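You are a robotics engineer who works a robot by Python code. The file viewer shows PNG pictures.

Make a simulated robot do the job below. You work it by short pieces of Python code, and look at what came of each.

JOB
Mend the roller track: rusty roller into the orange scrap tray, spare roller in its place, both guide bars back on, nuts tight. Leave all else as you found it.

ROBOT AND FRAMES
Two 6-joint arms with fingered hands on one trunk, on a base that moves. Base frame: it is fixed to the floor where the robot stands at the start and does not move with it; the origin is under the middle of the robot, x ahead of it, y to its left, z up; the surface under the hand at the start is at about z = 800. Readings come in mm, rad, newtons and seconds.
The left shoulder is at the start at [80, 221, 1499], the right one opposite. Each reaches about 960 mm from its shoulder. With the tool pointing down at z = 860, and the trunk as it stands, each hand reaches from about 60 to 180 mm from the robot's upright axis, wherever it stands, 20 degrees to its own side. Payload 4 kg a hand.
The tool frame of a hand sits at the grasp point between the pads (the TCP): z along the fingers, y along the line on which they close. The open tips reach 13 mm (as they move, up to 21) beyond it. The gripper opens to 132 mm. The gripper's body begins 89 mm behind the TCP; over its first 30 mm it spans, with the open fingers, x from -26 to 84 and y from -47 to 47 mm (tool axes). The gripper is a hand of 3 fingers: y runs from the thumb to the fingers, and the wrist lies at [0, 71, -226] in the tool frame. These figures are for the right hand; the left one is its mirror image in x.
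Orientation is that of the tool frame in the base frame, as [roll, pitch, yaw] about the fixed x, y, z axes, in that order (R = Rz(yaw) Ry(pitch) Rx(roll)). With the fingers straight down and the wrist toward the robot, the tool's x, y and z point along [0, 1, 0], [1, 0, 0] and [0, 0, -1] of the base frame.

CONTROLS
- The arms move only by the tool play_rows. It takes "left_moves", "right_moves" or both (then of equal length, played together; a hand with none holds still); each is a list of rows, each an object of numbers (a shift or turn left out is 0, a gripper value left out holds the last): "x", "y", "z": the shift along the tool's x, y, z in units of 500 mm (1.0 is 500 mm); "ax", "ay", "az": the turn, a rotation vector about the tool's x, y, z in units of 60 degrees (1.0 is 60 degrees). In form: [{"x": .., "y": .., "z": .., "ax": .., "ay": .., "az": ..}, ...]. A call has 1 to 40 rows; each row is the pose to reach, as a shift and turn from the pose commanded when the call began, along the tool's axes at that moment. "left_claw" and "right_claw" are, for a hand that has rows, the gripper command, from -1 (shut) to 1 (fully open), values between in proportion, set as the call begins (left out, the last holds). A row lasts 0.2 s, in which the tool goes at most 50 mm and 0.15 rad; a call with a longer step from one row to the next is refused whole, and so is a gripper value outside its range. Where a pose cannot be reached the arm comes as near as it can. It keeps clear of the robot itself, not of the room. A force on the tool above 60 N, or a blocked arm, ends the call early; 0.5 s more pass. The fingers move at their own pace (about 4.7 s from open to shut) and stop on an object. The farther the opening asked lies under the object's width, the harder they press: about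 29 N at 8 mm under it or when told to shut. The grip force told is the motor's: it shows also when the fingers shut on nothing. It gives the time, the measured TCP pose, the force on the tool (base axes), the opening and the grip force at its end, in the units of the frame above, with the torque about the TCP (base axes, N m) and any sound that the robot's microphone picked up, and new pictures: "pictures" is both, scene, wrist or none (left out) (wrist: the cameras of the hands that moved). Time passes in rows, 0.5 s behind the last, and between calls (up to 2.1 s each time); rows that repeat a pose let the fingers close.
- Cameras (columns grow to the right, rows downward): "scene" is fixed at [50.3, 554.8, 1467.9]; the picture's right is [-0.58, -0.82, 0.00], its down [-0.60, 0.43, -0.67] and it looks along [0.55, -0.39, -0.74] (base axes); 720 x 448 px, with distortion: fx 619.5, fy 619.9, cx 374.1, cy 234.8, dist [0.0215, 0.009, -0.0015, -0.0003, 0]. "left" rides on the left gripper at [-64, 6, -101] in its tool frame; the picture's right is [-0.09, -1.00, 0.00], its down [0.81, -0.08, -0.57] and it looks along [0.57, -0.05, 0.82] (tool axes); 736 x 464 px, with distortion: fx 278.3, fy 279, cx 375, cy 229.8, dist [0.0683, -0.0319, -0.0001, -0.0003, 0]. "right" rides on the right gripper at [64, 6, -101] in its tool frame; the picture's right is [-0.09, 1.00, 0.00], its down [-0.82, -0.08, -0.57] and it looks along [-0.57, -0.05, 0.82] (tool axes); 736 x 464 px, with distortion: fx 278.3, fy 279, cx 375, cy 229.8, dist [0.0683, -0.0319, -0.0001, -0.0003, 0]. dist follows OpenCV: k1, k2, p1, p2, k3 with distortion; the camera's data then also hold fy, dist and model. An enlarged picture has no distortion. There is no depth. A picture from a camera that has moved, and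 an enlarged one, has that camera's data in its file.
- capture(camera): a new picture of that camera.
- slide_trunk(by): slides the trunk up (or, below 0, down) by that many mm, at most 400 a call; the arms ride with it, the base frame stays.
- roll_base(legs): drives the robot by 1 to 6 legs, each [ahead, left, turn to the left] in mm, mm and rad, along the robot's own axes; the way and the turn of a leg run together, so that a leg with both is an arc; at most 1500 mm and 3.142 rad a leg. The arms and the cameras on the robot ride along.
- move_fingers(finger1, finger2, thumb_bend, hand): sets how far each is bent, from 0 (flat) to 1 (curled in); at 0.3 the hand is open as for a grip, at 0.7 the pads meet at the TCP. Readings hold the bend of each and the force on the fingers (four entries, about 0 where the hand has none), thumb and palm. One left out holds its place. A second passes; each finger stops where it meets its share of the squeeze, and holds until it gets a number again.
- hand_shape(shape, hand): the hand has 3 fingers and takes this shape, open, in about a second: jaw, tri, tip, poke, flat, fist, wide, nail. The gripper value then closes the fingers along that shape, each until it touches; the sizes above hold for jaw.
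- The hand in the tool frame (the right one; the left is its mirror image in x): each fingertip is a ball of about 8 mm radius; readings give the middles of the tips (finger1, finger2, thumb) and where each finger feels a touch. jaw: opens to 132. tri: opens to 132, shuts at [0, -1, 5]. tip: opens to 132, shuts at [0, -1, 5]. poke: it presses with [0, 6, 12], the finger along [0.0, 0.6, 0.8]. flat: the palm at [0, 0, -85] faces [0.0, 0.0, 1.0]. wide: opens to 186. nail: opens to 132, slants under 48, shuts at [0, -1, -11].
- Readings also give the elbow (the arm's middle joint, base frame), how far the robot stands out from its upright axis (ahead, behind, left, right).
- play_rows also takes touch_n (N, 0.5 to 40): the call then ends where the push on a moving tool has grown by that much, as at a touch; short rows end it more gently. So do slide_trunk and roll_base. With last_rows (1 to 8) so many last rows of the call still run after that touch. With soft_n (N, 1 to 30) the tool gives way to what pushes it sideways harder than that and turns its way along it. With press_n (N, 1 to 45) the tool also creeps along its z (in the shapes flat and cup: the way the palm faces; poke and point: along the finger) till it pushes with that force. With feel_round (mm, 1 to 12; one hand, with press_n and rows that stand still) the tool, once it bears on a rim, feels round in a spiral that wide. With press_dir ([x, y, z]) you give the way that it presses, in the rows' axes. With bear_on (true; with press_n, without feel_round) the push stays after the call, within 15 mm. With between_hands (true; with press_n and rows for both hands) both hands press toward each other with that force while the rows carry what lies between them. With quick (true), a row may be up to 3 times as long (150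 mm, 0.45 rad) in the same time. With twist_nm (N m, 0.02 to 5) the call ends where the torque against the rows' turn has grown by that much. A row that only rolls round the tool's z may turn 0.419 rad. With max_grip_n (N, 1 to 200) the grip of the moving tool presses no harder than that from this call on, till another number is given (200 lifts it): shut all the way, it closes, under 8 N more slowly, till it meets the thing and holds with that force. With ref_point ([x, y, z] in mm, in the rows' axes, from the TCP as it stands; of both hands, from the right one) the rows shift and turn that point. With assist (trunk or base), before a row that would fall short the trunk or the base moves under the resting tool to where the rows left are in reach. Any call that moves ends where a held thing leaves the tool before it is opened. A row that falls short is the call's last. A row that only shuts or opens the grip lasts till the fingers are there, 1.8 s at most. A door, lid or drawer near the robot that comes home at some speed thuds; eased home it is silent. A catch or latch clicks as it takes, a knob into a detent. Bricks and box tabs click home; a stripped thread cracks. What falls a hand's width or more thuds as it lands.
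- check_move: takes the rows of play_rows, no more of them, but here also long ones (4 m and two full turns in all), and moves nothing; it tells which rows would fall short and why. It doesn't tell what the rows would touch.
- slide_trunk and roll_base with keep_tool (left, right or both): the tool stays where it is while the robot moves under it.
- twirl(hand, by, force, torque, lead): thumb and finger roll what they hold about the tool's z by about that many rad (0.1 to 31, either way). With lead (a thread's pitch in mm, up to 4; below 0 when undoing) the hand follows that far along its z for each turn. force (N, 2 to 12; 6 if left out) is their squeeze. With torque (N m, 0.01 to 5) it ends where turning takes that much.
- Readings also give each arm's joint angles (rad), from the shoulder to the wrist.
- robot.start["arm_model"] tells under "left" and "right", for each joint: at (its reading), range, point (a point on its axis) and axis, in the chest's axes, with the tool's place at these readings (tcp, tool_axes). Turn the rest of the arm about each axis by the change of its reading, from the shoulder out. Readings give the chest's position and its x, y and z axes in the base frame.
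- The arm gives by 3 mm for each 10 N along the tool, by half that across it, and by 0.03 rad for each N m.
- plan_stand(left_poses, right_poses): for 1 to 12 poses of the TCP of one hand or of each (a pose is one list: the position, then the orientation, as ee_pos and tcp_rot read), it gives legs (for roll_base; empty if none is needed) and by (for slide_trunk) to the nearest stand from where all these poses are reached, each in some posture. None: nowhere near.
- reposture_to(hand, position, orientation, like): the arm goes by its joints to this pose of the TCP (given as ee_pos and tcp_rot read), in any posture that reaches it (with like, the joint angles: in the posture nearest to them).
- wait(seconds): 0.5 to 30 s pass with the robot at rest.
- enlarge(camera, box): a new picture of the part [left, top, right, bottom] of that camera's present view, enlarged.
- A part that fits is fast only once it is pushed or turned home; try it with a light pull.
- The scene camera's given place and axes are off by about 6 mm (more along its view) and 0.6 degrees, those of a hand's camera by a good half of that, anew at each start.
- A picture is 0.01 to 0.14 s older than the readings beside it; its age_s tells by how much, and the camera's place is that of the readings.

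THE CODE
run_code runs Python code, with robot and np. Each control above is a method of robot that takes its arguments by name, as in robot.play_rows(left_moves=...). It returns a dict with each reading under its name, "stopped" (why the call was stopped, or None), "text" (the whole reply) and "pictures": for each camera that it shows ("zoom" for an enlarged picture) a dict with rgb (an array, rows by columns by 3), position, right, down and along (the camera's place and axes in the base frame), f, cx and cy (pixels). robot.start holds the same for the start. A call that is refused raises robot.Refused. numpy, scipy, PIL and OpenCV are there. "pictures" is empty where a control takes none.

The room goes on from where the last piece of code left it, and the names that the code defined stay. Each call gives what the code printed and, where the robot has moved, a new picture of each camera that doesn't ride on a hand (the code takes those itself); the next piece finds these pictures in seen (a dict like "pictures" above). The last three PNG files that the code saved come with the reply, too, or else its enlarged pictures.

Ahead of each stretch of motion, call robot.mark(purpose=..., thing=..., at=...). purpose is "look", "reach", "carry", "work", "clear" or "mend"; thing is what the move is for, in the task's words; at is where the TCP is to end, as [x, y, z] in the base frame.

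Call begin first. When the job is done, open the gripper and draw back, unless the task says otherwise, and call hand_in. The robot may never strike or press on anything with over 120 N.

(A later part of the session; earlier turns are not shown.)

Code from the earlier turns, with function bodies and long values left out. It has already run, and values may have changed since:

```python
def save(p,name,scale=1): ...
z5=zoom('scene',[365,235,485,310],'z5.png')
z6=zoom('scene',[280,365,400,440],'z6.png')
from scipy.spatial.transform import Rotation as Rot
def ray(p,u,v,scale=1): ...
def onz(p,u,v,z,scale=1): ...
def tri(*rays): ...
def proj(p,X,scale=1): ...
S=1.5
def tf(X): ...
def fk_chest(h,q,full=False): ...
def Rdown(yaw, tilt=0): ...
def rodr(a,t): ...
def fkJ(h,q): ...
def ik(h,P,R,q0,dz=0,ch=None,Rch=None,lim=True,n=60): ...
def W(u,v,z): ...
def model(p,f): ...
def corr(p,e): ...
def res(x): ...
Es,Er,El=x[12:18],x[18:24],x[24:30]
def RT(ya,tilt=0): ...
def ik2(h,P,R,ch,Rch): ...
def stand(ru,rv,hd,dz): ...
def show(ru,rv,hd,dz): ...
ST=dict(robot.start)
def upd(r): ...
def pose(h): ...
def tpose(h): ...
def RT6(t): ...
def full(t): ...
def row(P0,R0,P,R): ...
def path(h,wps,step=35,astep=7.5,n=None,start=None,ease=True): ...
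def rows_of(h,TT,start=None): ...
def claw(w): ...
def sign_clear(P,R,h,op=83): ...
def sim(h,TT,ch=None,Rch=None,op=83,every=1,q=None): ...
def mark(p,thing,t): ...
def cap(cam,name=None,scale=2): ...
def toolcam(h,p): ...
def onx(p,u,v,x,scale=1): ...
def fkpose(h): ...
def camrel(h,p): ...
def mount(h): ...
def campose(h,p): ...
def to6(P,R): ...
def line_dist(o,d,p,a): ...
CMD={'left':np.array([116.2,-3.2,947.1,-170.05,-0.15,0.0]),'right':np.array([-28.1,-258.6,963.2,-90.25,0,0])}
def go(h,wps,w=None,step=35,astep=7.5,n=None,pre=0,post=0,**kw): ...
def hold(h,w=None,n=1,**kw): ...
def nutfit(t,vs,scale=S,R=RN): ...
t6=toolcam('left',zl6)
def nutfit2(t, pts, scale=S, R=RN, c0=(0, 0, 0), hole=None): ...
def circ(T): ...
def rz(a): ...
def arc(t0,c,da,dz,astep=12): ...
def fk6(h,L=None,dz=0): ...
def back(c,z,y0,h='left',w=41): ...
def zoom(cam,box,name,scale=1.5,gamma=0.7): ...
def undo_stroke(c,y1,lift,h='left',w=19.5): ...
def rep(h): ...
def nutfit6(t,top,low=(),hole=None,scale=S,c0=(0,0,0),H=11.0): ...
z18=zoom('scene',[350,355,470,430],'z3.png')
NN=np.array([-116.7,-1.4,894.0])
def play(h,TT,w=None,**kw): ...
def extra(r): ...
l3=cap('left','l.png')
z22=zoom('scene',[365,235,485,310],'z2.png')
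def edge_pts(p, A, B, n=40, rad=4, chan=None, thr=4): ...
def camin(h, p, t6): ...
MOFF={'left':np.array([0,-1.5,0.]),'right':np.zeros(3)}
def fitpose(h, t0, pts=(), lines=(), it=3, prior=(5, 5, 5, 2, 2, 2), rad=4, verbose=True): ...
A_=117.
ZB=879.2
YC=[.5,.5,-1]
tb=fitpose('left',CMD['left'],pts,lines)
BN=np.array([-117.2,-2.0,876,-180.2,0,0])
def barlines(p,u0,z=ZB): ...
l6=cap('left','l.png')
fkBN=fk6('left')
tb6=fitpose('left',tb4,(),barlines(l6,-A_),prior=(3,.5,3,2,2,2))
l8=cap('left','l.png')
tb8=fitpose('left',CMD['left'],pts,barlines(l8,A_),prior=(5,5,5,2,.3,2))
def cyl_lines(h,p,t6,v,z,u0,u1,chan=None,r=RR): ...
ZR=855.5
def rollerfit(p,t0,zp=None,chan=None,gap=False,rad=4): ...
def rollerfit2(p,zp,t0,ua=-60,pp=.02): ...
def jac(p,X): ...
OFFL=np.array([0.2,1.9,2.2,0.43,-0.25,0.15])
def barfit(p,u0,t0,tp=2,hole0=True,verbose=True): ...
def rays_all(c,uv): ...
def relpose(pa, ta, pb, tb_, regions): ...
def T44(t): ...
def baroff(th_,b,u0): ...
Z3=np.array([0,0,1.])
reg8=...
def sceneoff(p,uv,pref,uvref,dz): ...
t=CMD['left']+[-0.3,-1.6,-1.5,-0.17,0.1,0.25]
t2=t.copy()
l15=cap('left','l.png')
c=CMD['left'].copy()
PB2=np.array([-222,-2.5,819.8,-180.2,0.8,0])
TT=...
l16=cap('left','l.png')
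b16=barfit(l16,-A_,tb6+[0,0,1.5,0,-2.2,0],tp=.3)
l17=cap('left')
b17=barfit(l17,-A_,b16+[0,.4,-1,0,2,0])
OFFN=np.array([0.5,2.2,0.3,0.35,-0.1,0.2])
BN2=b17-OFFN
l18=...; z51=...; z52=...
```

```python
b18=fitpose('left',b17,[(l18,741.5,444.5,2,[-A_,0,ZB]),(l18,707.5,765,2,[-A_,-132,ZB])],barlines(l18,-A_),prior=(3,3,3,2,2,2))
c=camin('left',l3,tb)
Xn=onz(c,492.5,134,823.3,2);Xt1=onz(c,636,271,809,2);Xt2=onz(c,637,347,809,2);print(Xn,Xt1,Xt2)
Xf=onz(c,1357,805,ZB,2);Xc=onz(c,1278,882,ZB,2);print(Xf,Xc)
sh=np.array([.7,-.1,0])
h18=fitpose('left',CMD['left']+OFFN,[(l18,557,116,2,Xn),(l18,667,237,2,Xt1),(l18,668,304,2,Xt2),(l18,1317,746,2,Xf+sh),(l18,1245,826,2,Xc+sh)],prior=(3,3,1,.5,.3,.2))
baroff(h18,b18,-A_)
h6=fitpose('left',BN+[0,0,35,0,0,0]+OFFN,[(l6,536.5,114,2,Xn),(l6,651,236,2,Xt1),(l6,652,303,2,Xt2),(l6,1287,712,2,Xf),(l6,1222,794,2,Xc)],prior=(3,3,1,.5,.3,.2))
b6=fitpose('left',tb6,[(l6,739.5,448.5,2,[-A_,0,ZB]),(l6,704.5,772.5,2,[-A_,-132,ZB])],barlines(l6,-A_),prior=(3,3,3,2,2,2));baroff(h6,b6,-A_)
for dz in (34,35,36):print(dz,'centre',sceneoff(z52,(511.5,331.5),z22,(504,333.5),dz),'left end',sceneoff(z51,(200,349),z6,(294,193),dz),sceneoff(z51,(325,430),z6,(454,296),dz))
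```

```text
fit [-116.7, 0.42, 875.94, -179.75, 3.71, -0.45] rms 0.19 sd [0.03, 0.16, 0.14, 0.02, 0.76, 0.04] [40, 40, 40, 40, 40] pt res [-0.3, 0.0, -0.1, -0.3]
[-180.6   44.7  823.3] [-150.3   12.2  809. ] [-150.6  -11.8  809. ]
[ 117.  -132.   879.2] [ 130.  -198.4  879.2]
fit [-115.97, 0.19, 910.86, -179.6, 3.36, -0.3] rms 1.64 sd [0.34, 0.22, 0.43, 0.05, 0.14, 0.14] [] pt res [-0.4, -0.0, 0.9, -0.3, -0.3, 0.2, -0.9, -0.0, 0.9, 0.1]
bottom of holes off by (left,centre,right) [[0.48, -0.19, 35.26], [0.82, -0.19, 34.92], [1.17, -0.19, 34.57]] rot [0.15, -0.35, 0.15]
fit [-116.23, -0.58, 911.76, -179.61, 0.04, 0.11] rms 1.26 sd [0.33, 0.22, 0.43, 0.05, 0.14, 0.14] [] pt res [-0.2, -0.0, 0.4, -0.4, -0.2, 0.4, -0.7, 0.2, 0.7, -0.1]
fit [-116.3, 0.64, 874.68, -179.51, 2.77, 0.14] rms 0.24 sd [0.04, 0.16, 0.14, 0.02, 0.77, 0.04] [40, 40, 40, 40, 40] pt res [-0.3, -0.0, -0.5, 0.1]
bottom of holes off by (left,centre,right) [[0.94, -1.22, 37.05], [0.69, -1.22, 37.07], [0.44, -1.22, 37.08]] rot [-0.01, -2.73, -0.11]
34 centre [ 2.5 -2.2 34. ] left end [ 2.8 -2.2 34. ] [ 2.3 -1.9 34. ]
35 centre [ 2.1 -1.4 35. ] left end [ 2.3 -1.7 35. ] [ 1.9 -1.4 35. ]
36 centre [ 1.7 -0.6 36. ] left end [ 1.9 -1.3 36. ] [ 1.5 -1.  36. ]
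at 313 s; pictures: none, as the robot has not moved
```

```python
c=camin('left',l3,tb)
e=edge_pts(c,[-257.5,55,805.8],[-257.9,-45,805.8]);E=np.array([onz(c,u,v,805.8) for u,v in e]);pf=np.polyfit(E[:,1],E[:,0],1);print(pf,len(e))
def tracklines(p,t,du):
    return cyl_lines('left',p,t,33,ZR,-85,40)+[(p,[np.polyval(pf,55),55,805.8],[np.polyval(pf,-50),-50,805.8]),(p,[105+du,-80,ZB],[105+du,-180,ZB],[0,1,0]),(p,[129+du,-90,ZB],[129+du,-180,ZB],YC)]
t=h18.copy()
for k in range(2):t=fitpose('left',t,[(l18,557,116,2,Xn),(l18,667,237,2,Xt1),(l18,668,304,2,Xt2),(l18,1317,746,2,Xf+sh)],tracklines(l18,t,.7),prior=(3,3,3,1,1,1),rad=3)
t3=fitpose('left',tb,[(l3,492.5,134,2,Xn),(l3,636,271,2,Xt1),(l3,637,347,2,Xt2),(l3,1357,805,2,Xf)],tracklines(l3,tb,0),prior=(3,3,3,1,1,1),rad=3);print(tb)
baroff(t-(t3-tb),b18,-A_)
zr13=zoom('right',[30,230,330,390],'z1.png');zl24=zoom('left',[240,10,400,160],'z2.png')
```

```text
[  -0.  -257.9] 40
fit [-115.43, -0.95, 912.39, -179.7, 3.39, 0.47] rms 0.53 sd [0.26, 0.12, 0.17, 0.04, 0.06, 0.1] [40, 40, 40, 40, 40] pt res [-0.0, -0.1, 0.6, -0.5, -0.6, -0.1, 0.0, -0.4]
fit [-115.42, -0.95, 912.41, -179.7, 3.39, 0.48] rms 0.53 sd [0.26, 0.12, 0.17, 0.04, 0.06, 0.1] [40, 40, 40, 40, 40] pt res [-0.0, -0.1, 0.6, -0.5, -0.6, -0.1, 0.0, -0.4]
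fit [-116.34, 1.39, 877.2, -179.69, 0.04, 0.42] rms 0.83 sd [0.17, 0.1, 0.15, 0.05, 0.05, 0.09] [40, 35, 40, 40, 38] pt res [0.2, 1.2, -0.1, 0.8, -0.2, 0.6, -0.8, 0.1]
[-116.5    1.   876.9 -179.7    0.1    0.3]
bottom of holes off by (left,centre,right) [[1.13, -1.6, 37.94], [1.23, -1.59, 36.12], [1.32, -1.58, 34.29]] rot [0.79, -0.28, 0.04]
at 313 s; pictures: z1.png, z2.png
```

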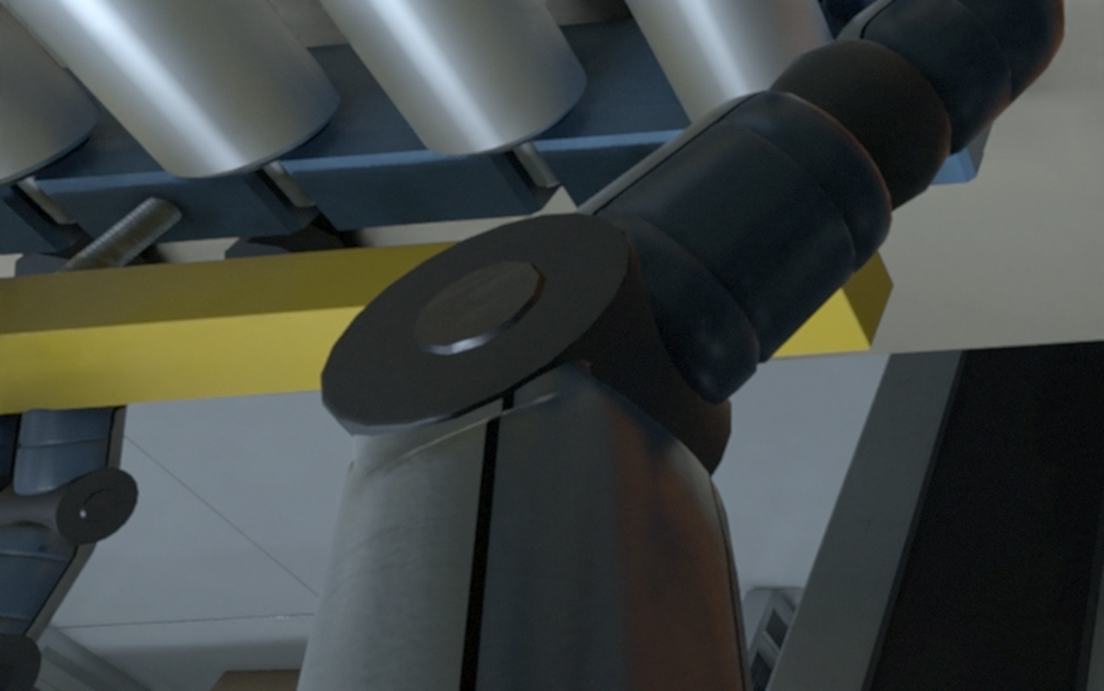

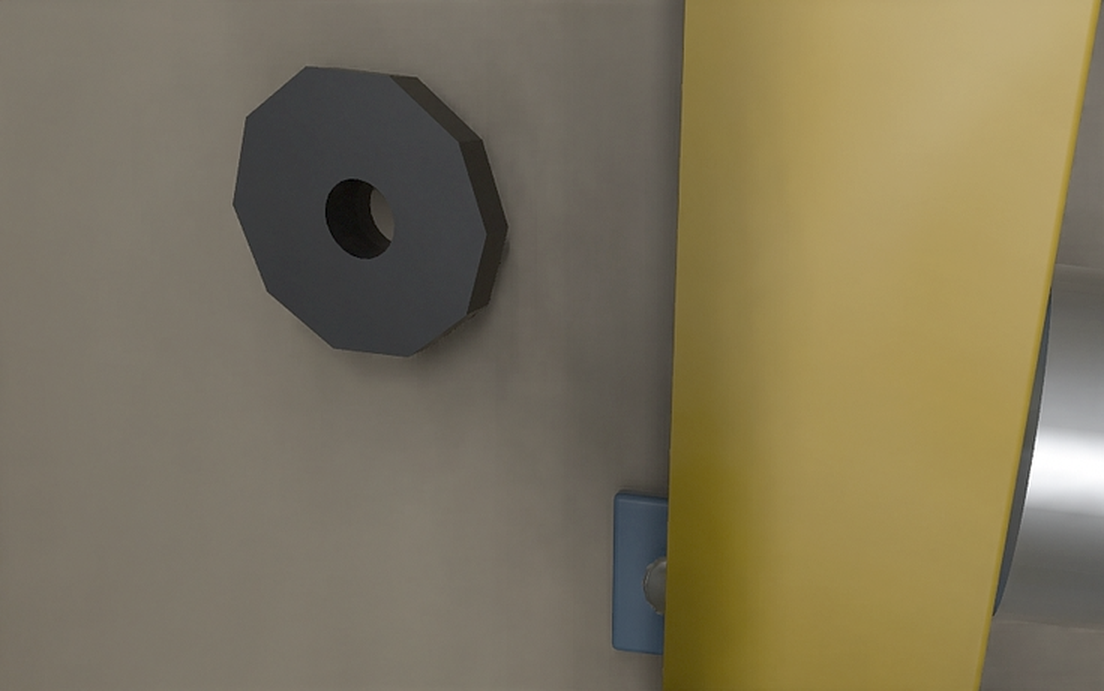

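```python
t=CMD['left']+[-1.5,0.7,-2,0,0.1,-0.3];t2=t.copy();t2[2]=CMD['left'][2]-39
TT=[t,t+[0,0,-2,0,0,0]]+list(np.linspace(t+[0,0,-4.5,0,0,0],t2,11))
r=play('left',TT,touch_n=5)
l19=cap('left','l.png');z53=zoom('scene',[280,365,400,440],'z1.png');z54=zoom('scene',[365,235,485,310],'z2.png')
```

```text
STOPPED stopped in row 13 (left hand): the force on the tool changed by as much as was asked; the commanded pose now lies on the row's line, as far along as the tool got
CMD [-118.4   -1.3  873.9 -180.2    3.6   -0.5]
left t=316.3 pose [-117.4, -0.2, 872.1, -180.2, 3.3, -0.2] F [1.8, 0.7, -0.6] M [0.01, -0.04, -0.04] w 23.3 g 28.9 fk [-120.6, -0.5, 873.2, -180.1, 3.2, -0.1]
at 316 s; pictures: scene, l.png, z1.png, z2.png
```

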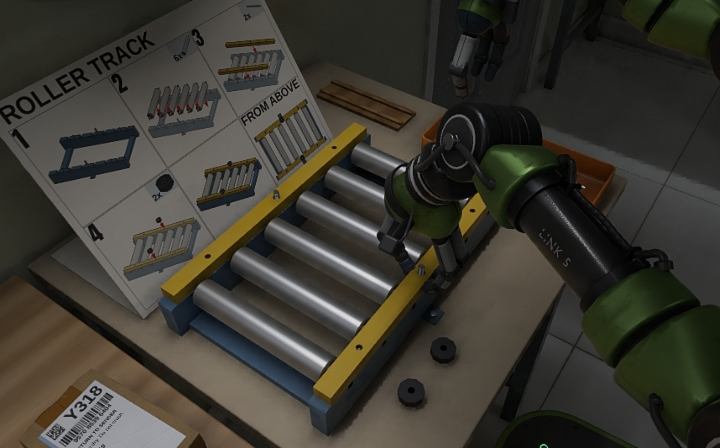

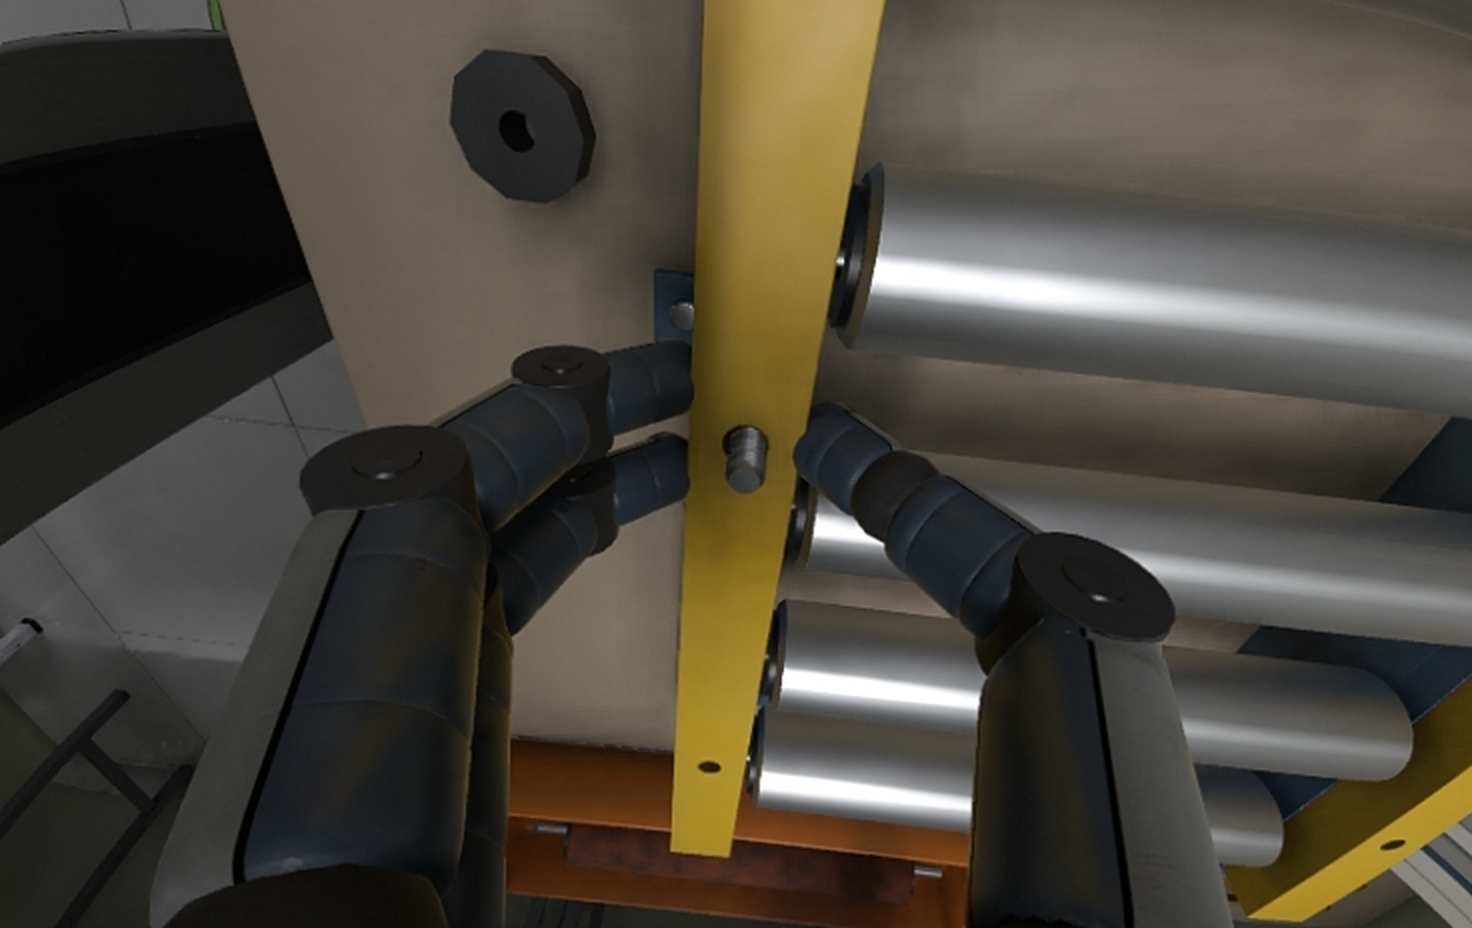

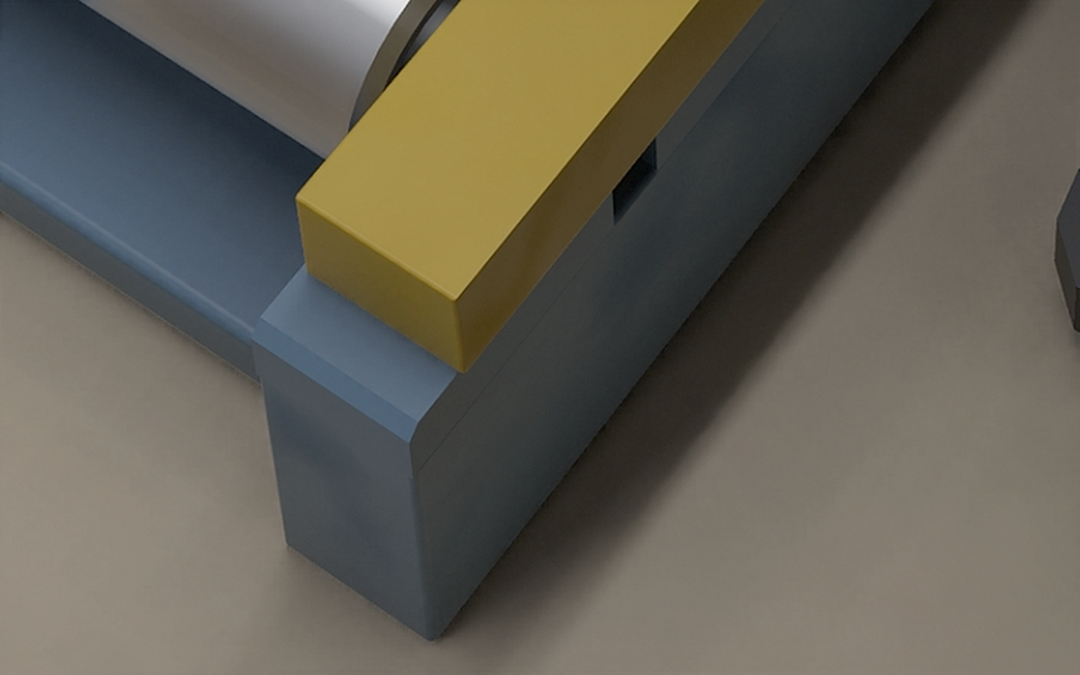

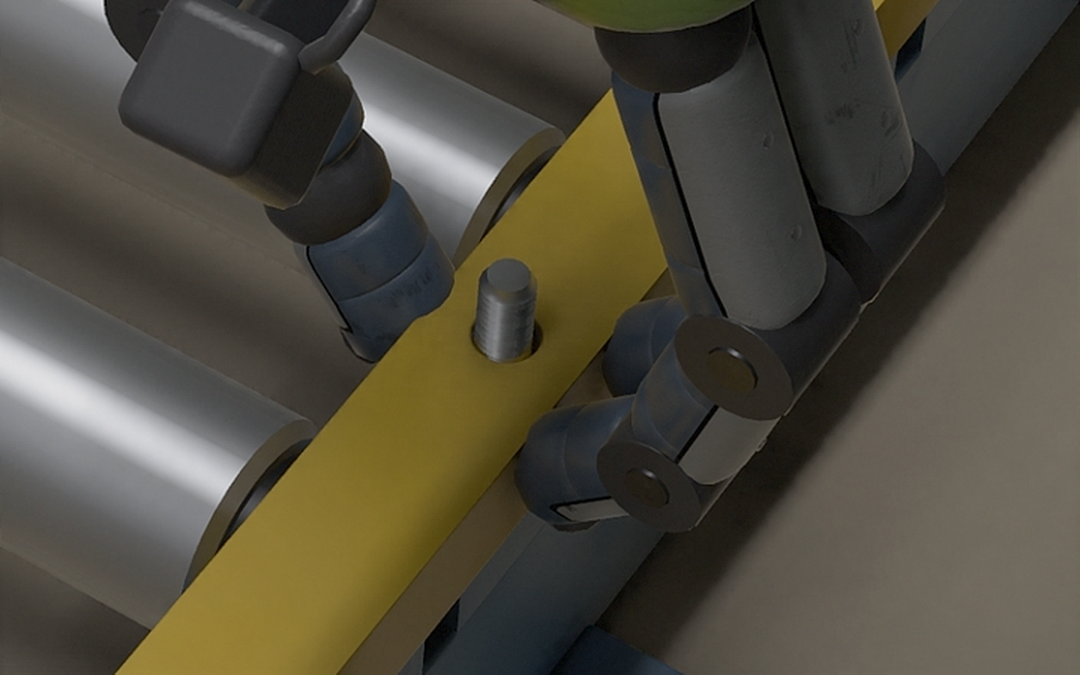

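```python
hh=np.array([-115.4,-0.3,912,-179.7,3.39,0.1])
cN,aN,_=nutfit(camin('left',zl24,hh),[(306,67),(391,75),(461,142),(486,235),(468,314),(410,357),(333,348),(267,293),(233,204),(246,117)],R=16.0);print(cN,aN)
X=np.array([tf(onz(corr(z18,Es),u,v,823.3,S)) for u,v in [(520,211),(595,217),(654,261),(676,328),(651,393),(587,428),(508,423),(447,378),(428,309),(456,246)]]);cF=X.mean(0)
aF=np.degrees(np.angle(np.exp(10j*np.arctan2((X-cF)[:,1],(X-cF)[:,0])).mean())/10);print(cF,aF)
def faceyaw(a,near): return near+((a+18-near+18)%36-18)
yN=faceyaw(aN,-104);yF=faceyaw(aF,-104);print(yN,yF)
PN2=np.array([-180.3,44.3,819.3,yN,0,0]);c=CMD['left'].copy()
TT=path('left',[[c[0],c[1],900,*c[3:]],[-135,8,915,-168,2],[-174,36,897,yN-22],[*PN2[:2],850,yN-1],PN2],start=c,step=26,astep=8.0)
q=sim('left',TT,every=3)
```

```text
[-180.2   44.7  823.1] 0.11159996418902678
[-179.2  116.1  823.3] -6.095924372314877
-89.88840003581097 -96.09592437231487
0 [-118.4   -1.3  886.7 -180.2    3.6   -0.5] e=0 [-0.6, -0.27, 1.91, -0.34, -1.1, -2.53] sign 210
3 [-141.3   12.   914.7 -161.4    1.6    0. ] e=0 [-0.68, -0.32, 2.03, -0.55, -1.32, -2.16] sign 245
6 [-160.1   24.4  909.7 -137.8    0.5    0. ] e=0 [-0.74, -0.32, 2.01, -0.68, -1.57, -1.76] sign 276
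9 [-173.    35.   898.5 -114.3    0.     0. ] e=0 [-0.74, -0.28, 1.95, -0.69, -1.81, -1.43] sign 308
12 [-180.2   44.2  855.1  -91.5    0.     0. ] e=0 [-0.69, -0.24, 1.78, -0.59, -1.93, -1.06] sign 302
14 [-180.3   44.3  819.3  -89.9    0.     0. ] e=0 [-0.69, -0.22, 1.66, -0.57, -1.85, -0.98] sign 285
at 316 s; pictures: none, as the robot has not moved
```

```python
mark('reach','near nut',PN2)
r=play('left',[c]*4+list(TT),w=42)
zl25=zoom('left',[260,130,500,280],'z1.png');z55=zoom('scene',[280,365,400,440],'z2.png')
```

```text
left t=321.5 pose [-179.1, 46.6, 818.6, -90.0, 0.0, 0.0] F [0.4, 0.5, -0.3] M [0.0, 0.04, -0.01] w 42.8 g 0.0 fk [-181.8, 44.8, 818.9, -89.8, -0.1, -0.2]
at 321 s; pictures: scene, z1.png, z2.png
```

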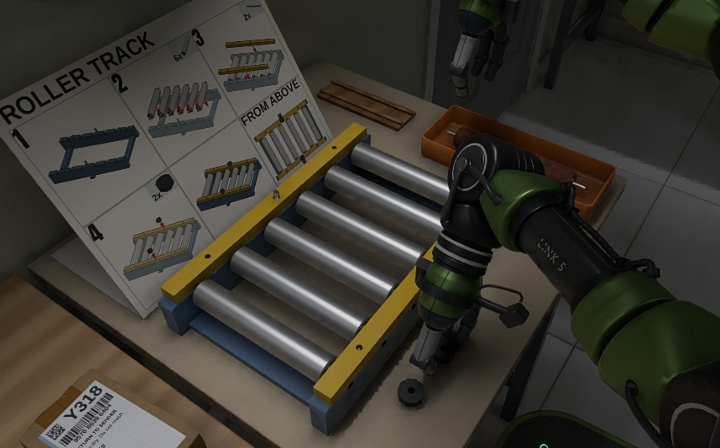

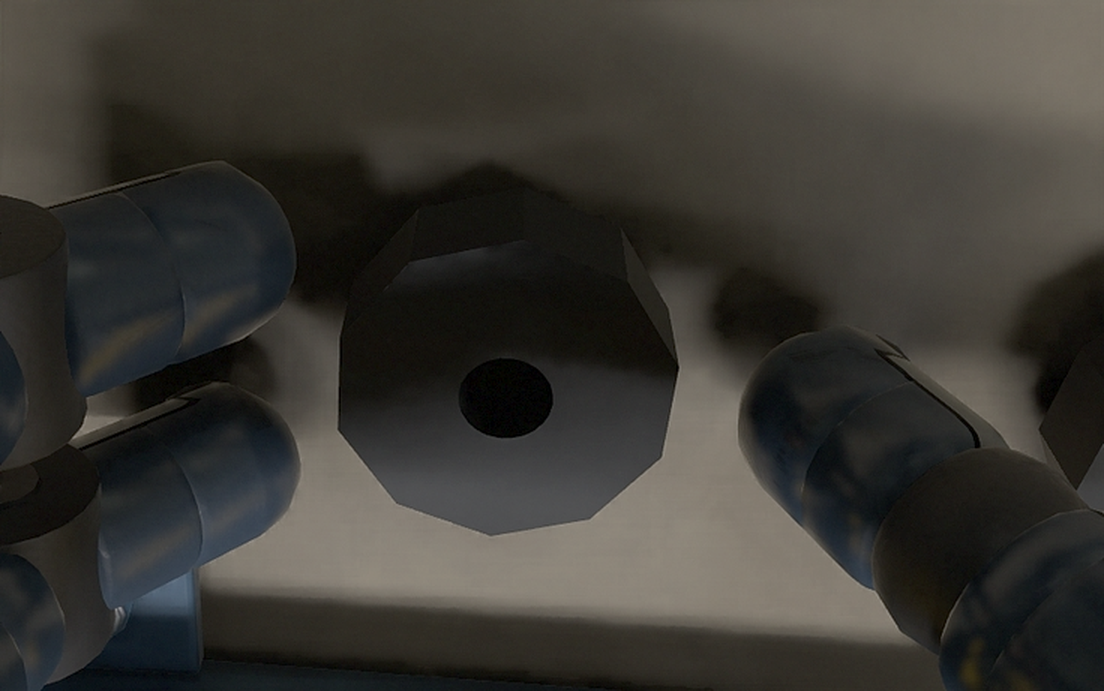

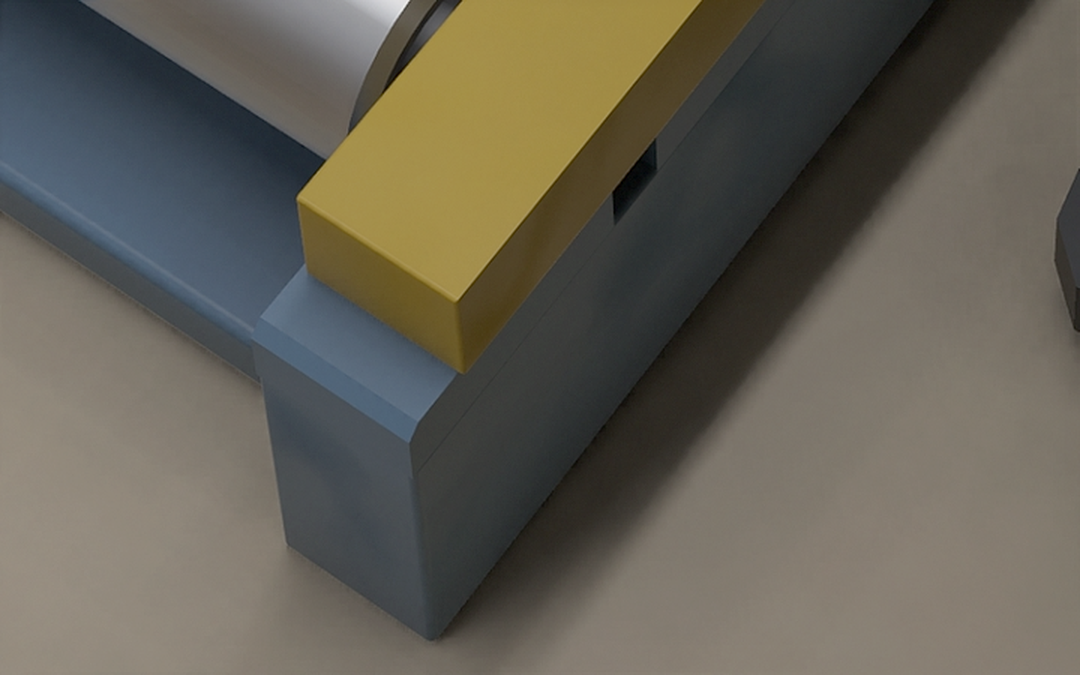

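```python
play('left',[PN2]*4,w=22);print(ST['left_fingertips'],ST['left_finger forces'])
mark('carry','near nut',[*NN[:2],899])
if ST['left_gripper_force']>6:
    TT=path('left',[[*PN2[:2],845,-91],[-176,41,900,-107],[-140,13,920,-107],[*NN[:2],915,-104]],start=CMD['left'],step=25,astep=7);sim('left',TT,every=20)
    play('left',TT)
zl26=zoom('left',[290,130,460,270],'z1.png',gamma=.5);z56=zoom('scene',[365,225,485,300],'z2.png',gamma=.5);l20=cap('left','l.png')
```

```text
>> left_mean force [0.14, -0.07, -0.06]
  >> right_mean force [-0.02, 0.06, 0.03]
left t=323.7 pose [-179.0, 46.5, 818.5, -89.9, -0.0, 0.1] F [1.3, -0.3, -0.5] M [-0.01, 0.01, -0.01] w 25.2 g 8.3 fk [-181.9, 44.8, 818.9, -89.8, -0.1, -0.1]
[[-11.6, 21.0, 5.1], [11.6, 19.7, 4.9], [0.4, -20.2, 2.8]] [4.6, 3.7, 0.1, 0.0, 7.8, 0.0]
0 [-180.3   44.3  831.6  -90.2    0.     0. ] e=0 [-0.69, -0.22, 1.7, -0.58, -1.88, -1.01] sign 290
7 [-116.7   -1.4  915.  -104.     0.     0. ] e=0 [-0.71, -0.07, 1.8, -0.69, -1.95, -1.35] sign 272
left t=325.9 pose [-117.4, 1.6, 914.7, -104.0, -0.0, -0.2] F [-0.1, -0.6, 0.0] M [-0.01, -0.03, -0.01] w 24.9 g 6.9 fk [-120.9, 0.1, 915.2, -104.0, -0.1, -0.2]
at 326 s; pictures: scene, z1.png, z2.png, l.png
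```

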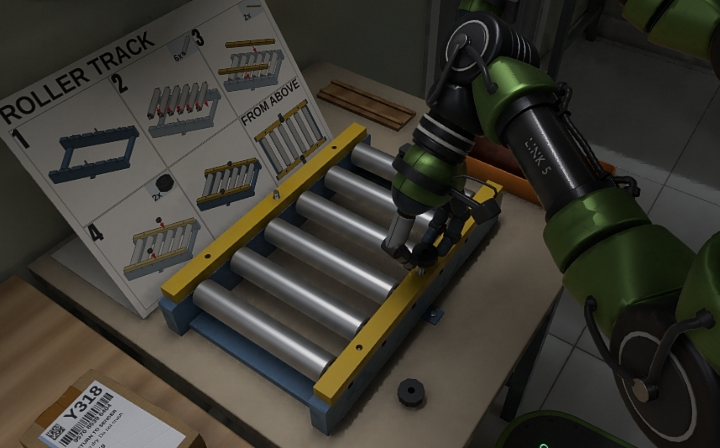

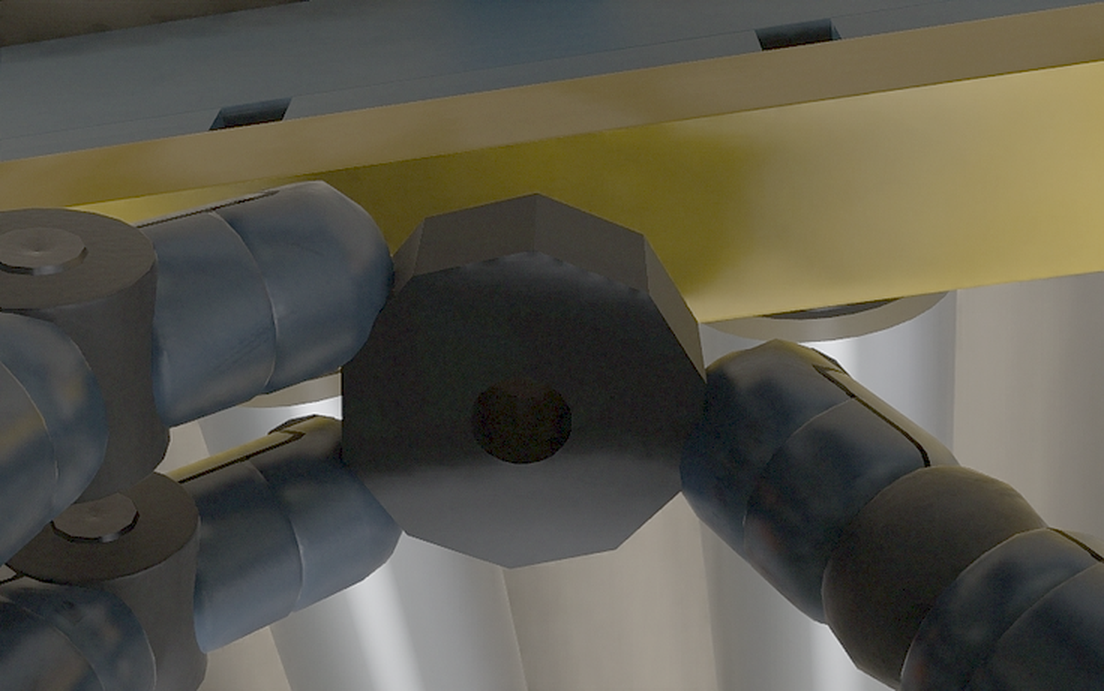

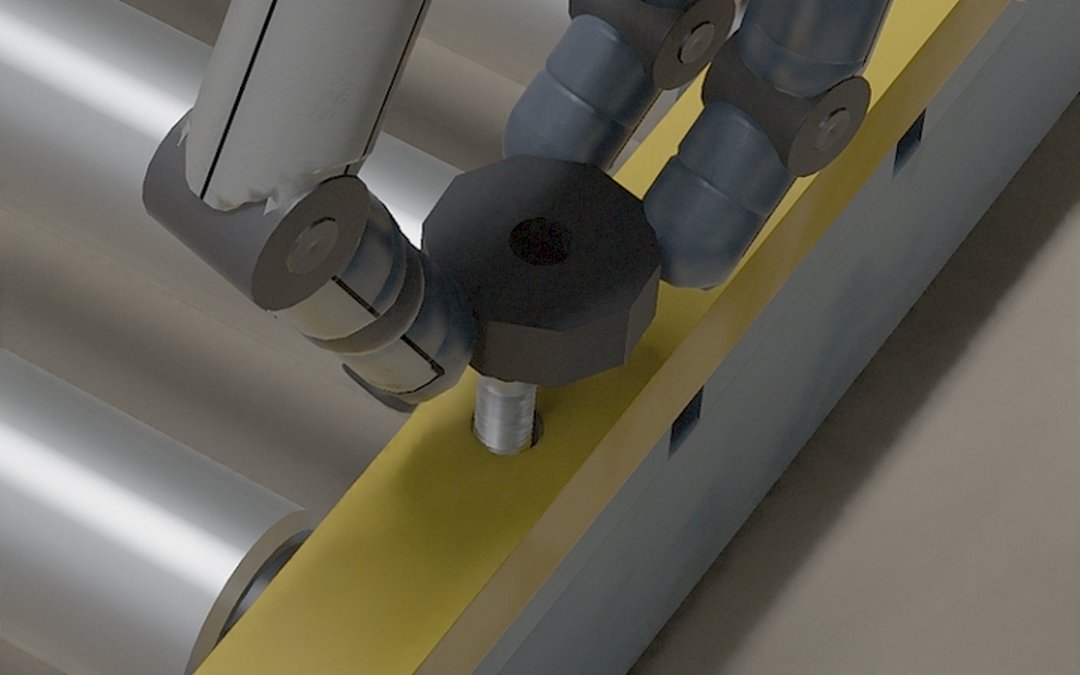

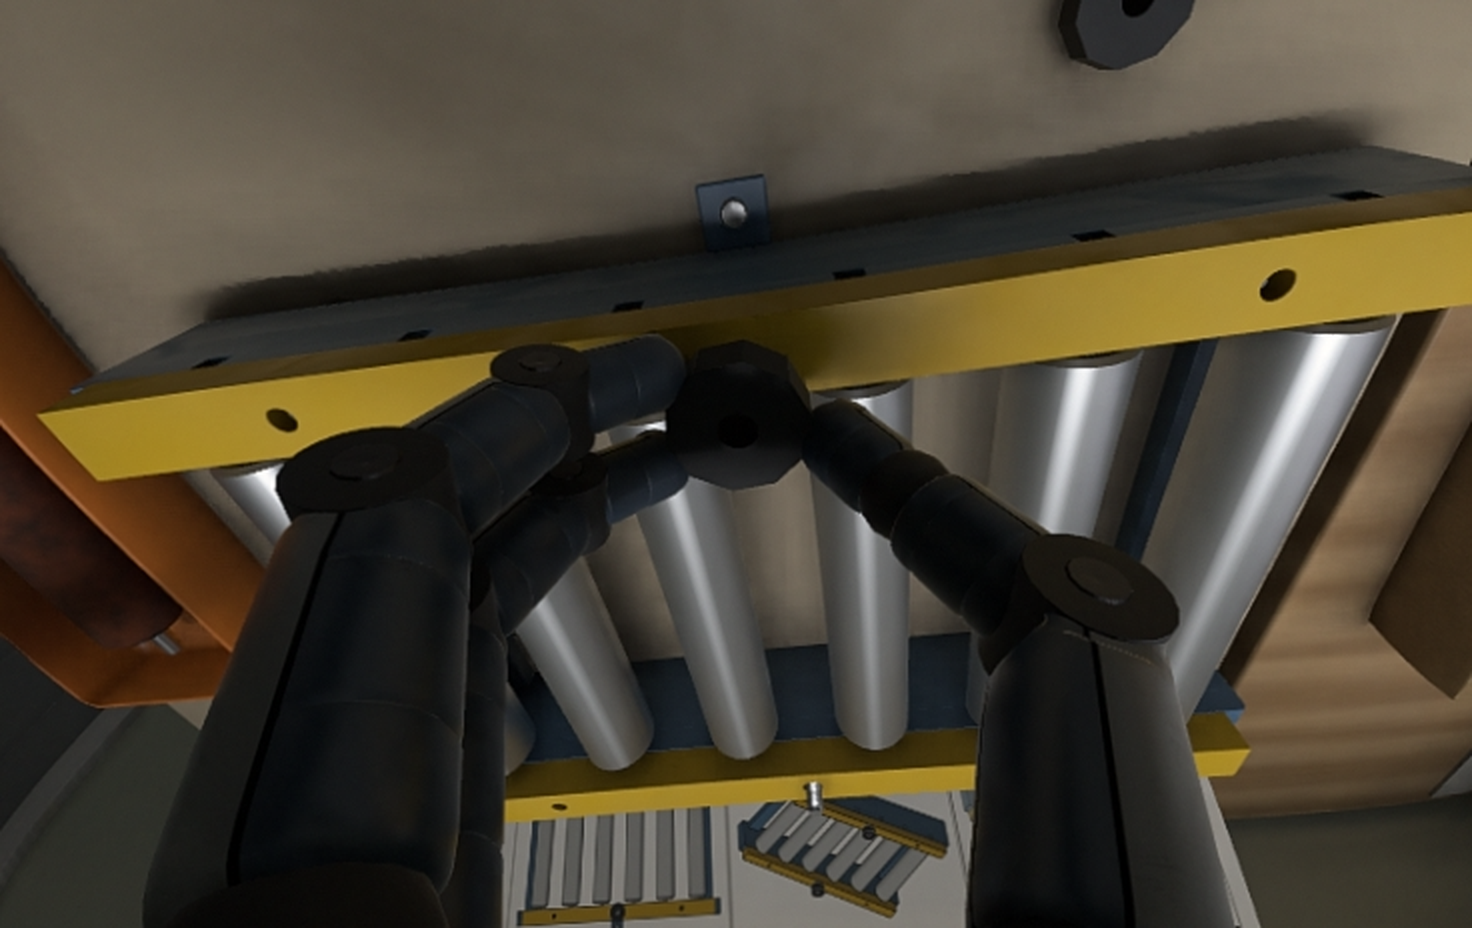

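```python
RN=16.0
def nutworld(t6,nf):
    M=T44(t6);Rm=Rot.from_rotvec(np.radians([nf[4],nf[5],0])).as_matrix()
    top=M[:3,:3]@(np.array(nf[:3])+MOFF['left'])+M[:3,3];ax=M[:3,:3]@Rm@[0,0,1.];return top,top+17.5*ax,np.degrees(ax[:2])
print('flat ref',nutfit6(t6,[(546,267),(646,305),(696,385),(681,472),(610,534),(514,550),(423,518),(367,447),(371,358),(440,287)],[(545,214),(640,252),(443,235),(379,304)],(529.5,418)))
nf=nutfit6(toolcam('left',zl26),[(535,251),(647,294),(705,382),(615,549),(510,567),(342,366),(414,276)],[(537,193),(644,235),(425,217)],(522,421));print(nf)
un=-A_-0.75;vn=0.4
h20=fitpose('left',CMD['left']+OFFN,[(l20,1278,285,2,[un,132+vn,ZB]),(l20,282.5,420,2,[un,-132+vn,ZB]),(l20,38,414,2,[un-12,-200+vn,ZB]),(l20,99,481,2,[un+12,-200+vn,ZB]),(l20,559.5,806.5,2,[A_+.7,-132,ZB]),(l20,1235,775,2,[A_+12.7,200,ZB])],
  [(l20,[un-12,30,ZB],[un-12,170,ZB]),(l20,[un+12,30,ZB],[un+12,170,ZB],YC),(l20,[un-12,-85,ZB],[un-12,-195,ZB]),(l20,[un+12,-145,ZB],[un+12,-195,ZB],YC)],rad=3)
print(nutworld(h20,nf[0]))
for dz in (19,20,21,22):print(dz,tf(onz(corr(z56,Es),541,241,896.7+dz,S))-tf(onz(corr(z5,Es),511,251,896.7,S)))
```

```text
flat ref ([2.96, -0.26, 1.83, 0.23, -0.17, 0.65], 1.01)
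([-1.1, 2.72, -0.83, -1.03, 0.07, -0.83], 1.74)
fit [-118.49, 1.15, 917.94, -103.69, 0.1, 0.01] rms 0.38 sd [0.05, 0.23, 0.12, 0.03, 0.05, 0.06] [39, 40, 40, 40] pt res [-0.2, -0.0, 0.2, -0.1, -0.9, -0.2, 0.1, 0.0, 0.4, -0.1, 0.1, -0.0]
(array([-119.8,    0.2,  918.8]), array([-120.1,    0.3,  901.3]), array([-0.8,  0.2]))
19 [-1.7 -2.7 19. ]
20 [-2.1 -1.9 20. ]
21 [-2.5 -1.1 21. ]
22 [-2.9 -0.3 22. ]
at 326 s; pictures: none, as the robot has not moved
```

```python
t=CMD['left']+[2.9,-0.1,-4,0,0,0]
r=play('left',[t,t+[0,0,-3,0,0,0]]+list(np.linspace(t+[0,0,-5,0,0,0],t+[0,0,-17,0,0,0],7)),touch_n=2.5)
zl27=zoom('left',[260,130,500,280],'z1.png',gamma=.5);z57=zoom('scene',[365,235,485,310],'z2.png',gamma=.5)
```

```text
STOPPED stopped in row 8 (left hand): the force on the tool changed by as much as was asked; the commanded pose now lies on the row's line, as far along as the tool got
CMD [-113.8   -1.5  897.2 -104.     0.     0. ]
left t=328.1 pose [-114.5, 0.9, 896.2, -104.1, -0.0, 0.1] F [-2.5, 1.3, -0.8] M [-0.02, 0.02, 0.01] w 25.6 g 8.5 fk [-116.6, -0.8, 897.7, -104.0, -0.1, -0.2]
at 328 s; pictures: scene, z1.png, z2.png
```

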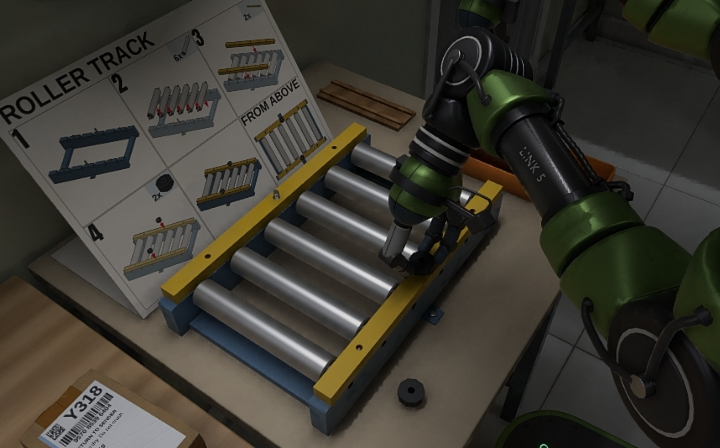

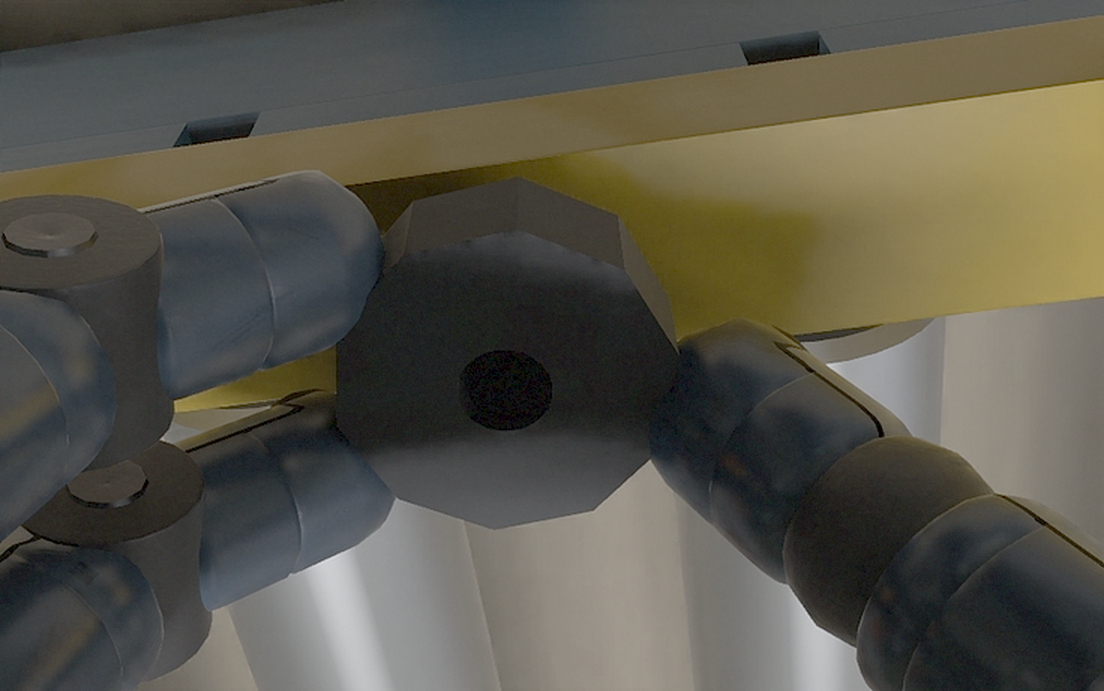

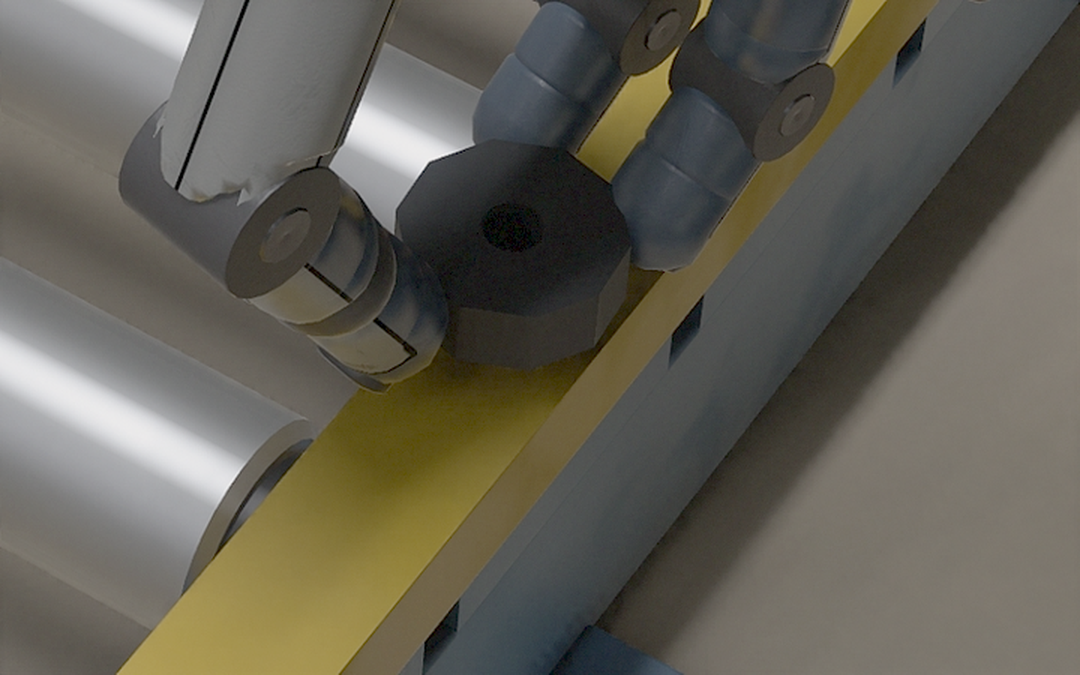

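```python
NN=np.array([-116.0,-1.8,894.0])
mark('work','near nut',NN)
t0=CMD['left'].copy();t0[2]-=1.8;t0[0]-=0.5
A=arc(t0,NN,-92,-0.4,8)
r=play('left',[t0]*2+A,w=19,twist_nm=0.35);tight={'N':92.,'F':0.}
if not r['stopped']:
    t=CMD['left'].copy();t[2]+=5
    r=play('left',[t])
zl27=zoom('left',[260,130,500,280],'z1.png',gamma=.5);z57=zoom('scene',[365,235,485,310],'z2.png',gamma=.5)
```

```text
left t=331.6 pose [-115.5, -2.8, 896.2, -196.1, 0.1, -0.2] F [-2.7, -5.9, -1.6] M [0.04, 0.08, 0.06] w 25.2 g 22.5 fk [-117.9, -3.4, 896.7, -196.0, -0.0, -0.1]
left t=332.0 pose [-115.7, -2.2, 896.5, -196.1, 0.2, -0.2] F [-1.5, -7.6, -9.3] M [0.02, 0.05, 0.02] w 25.2 g 22.0 fk [-118.4, -3.8, 898.0, -196.1, 0.1, -0.2]
at 332 s; pictures: scene, z1.png, z2.png
```

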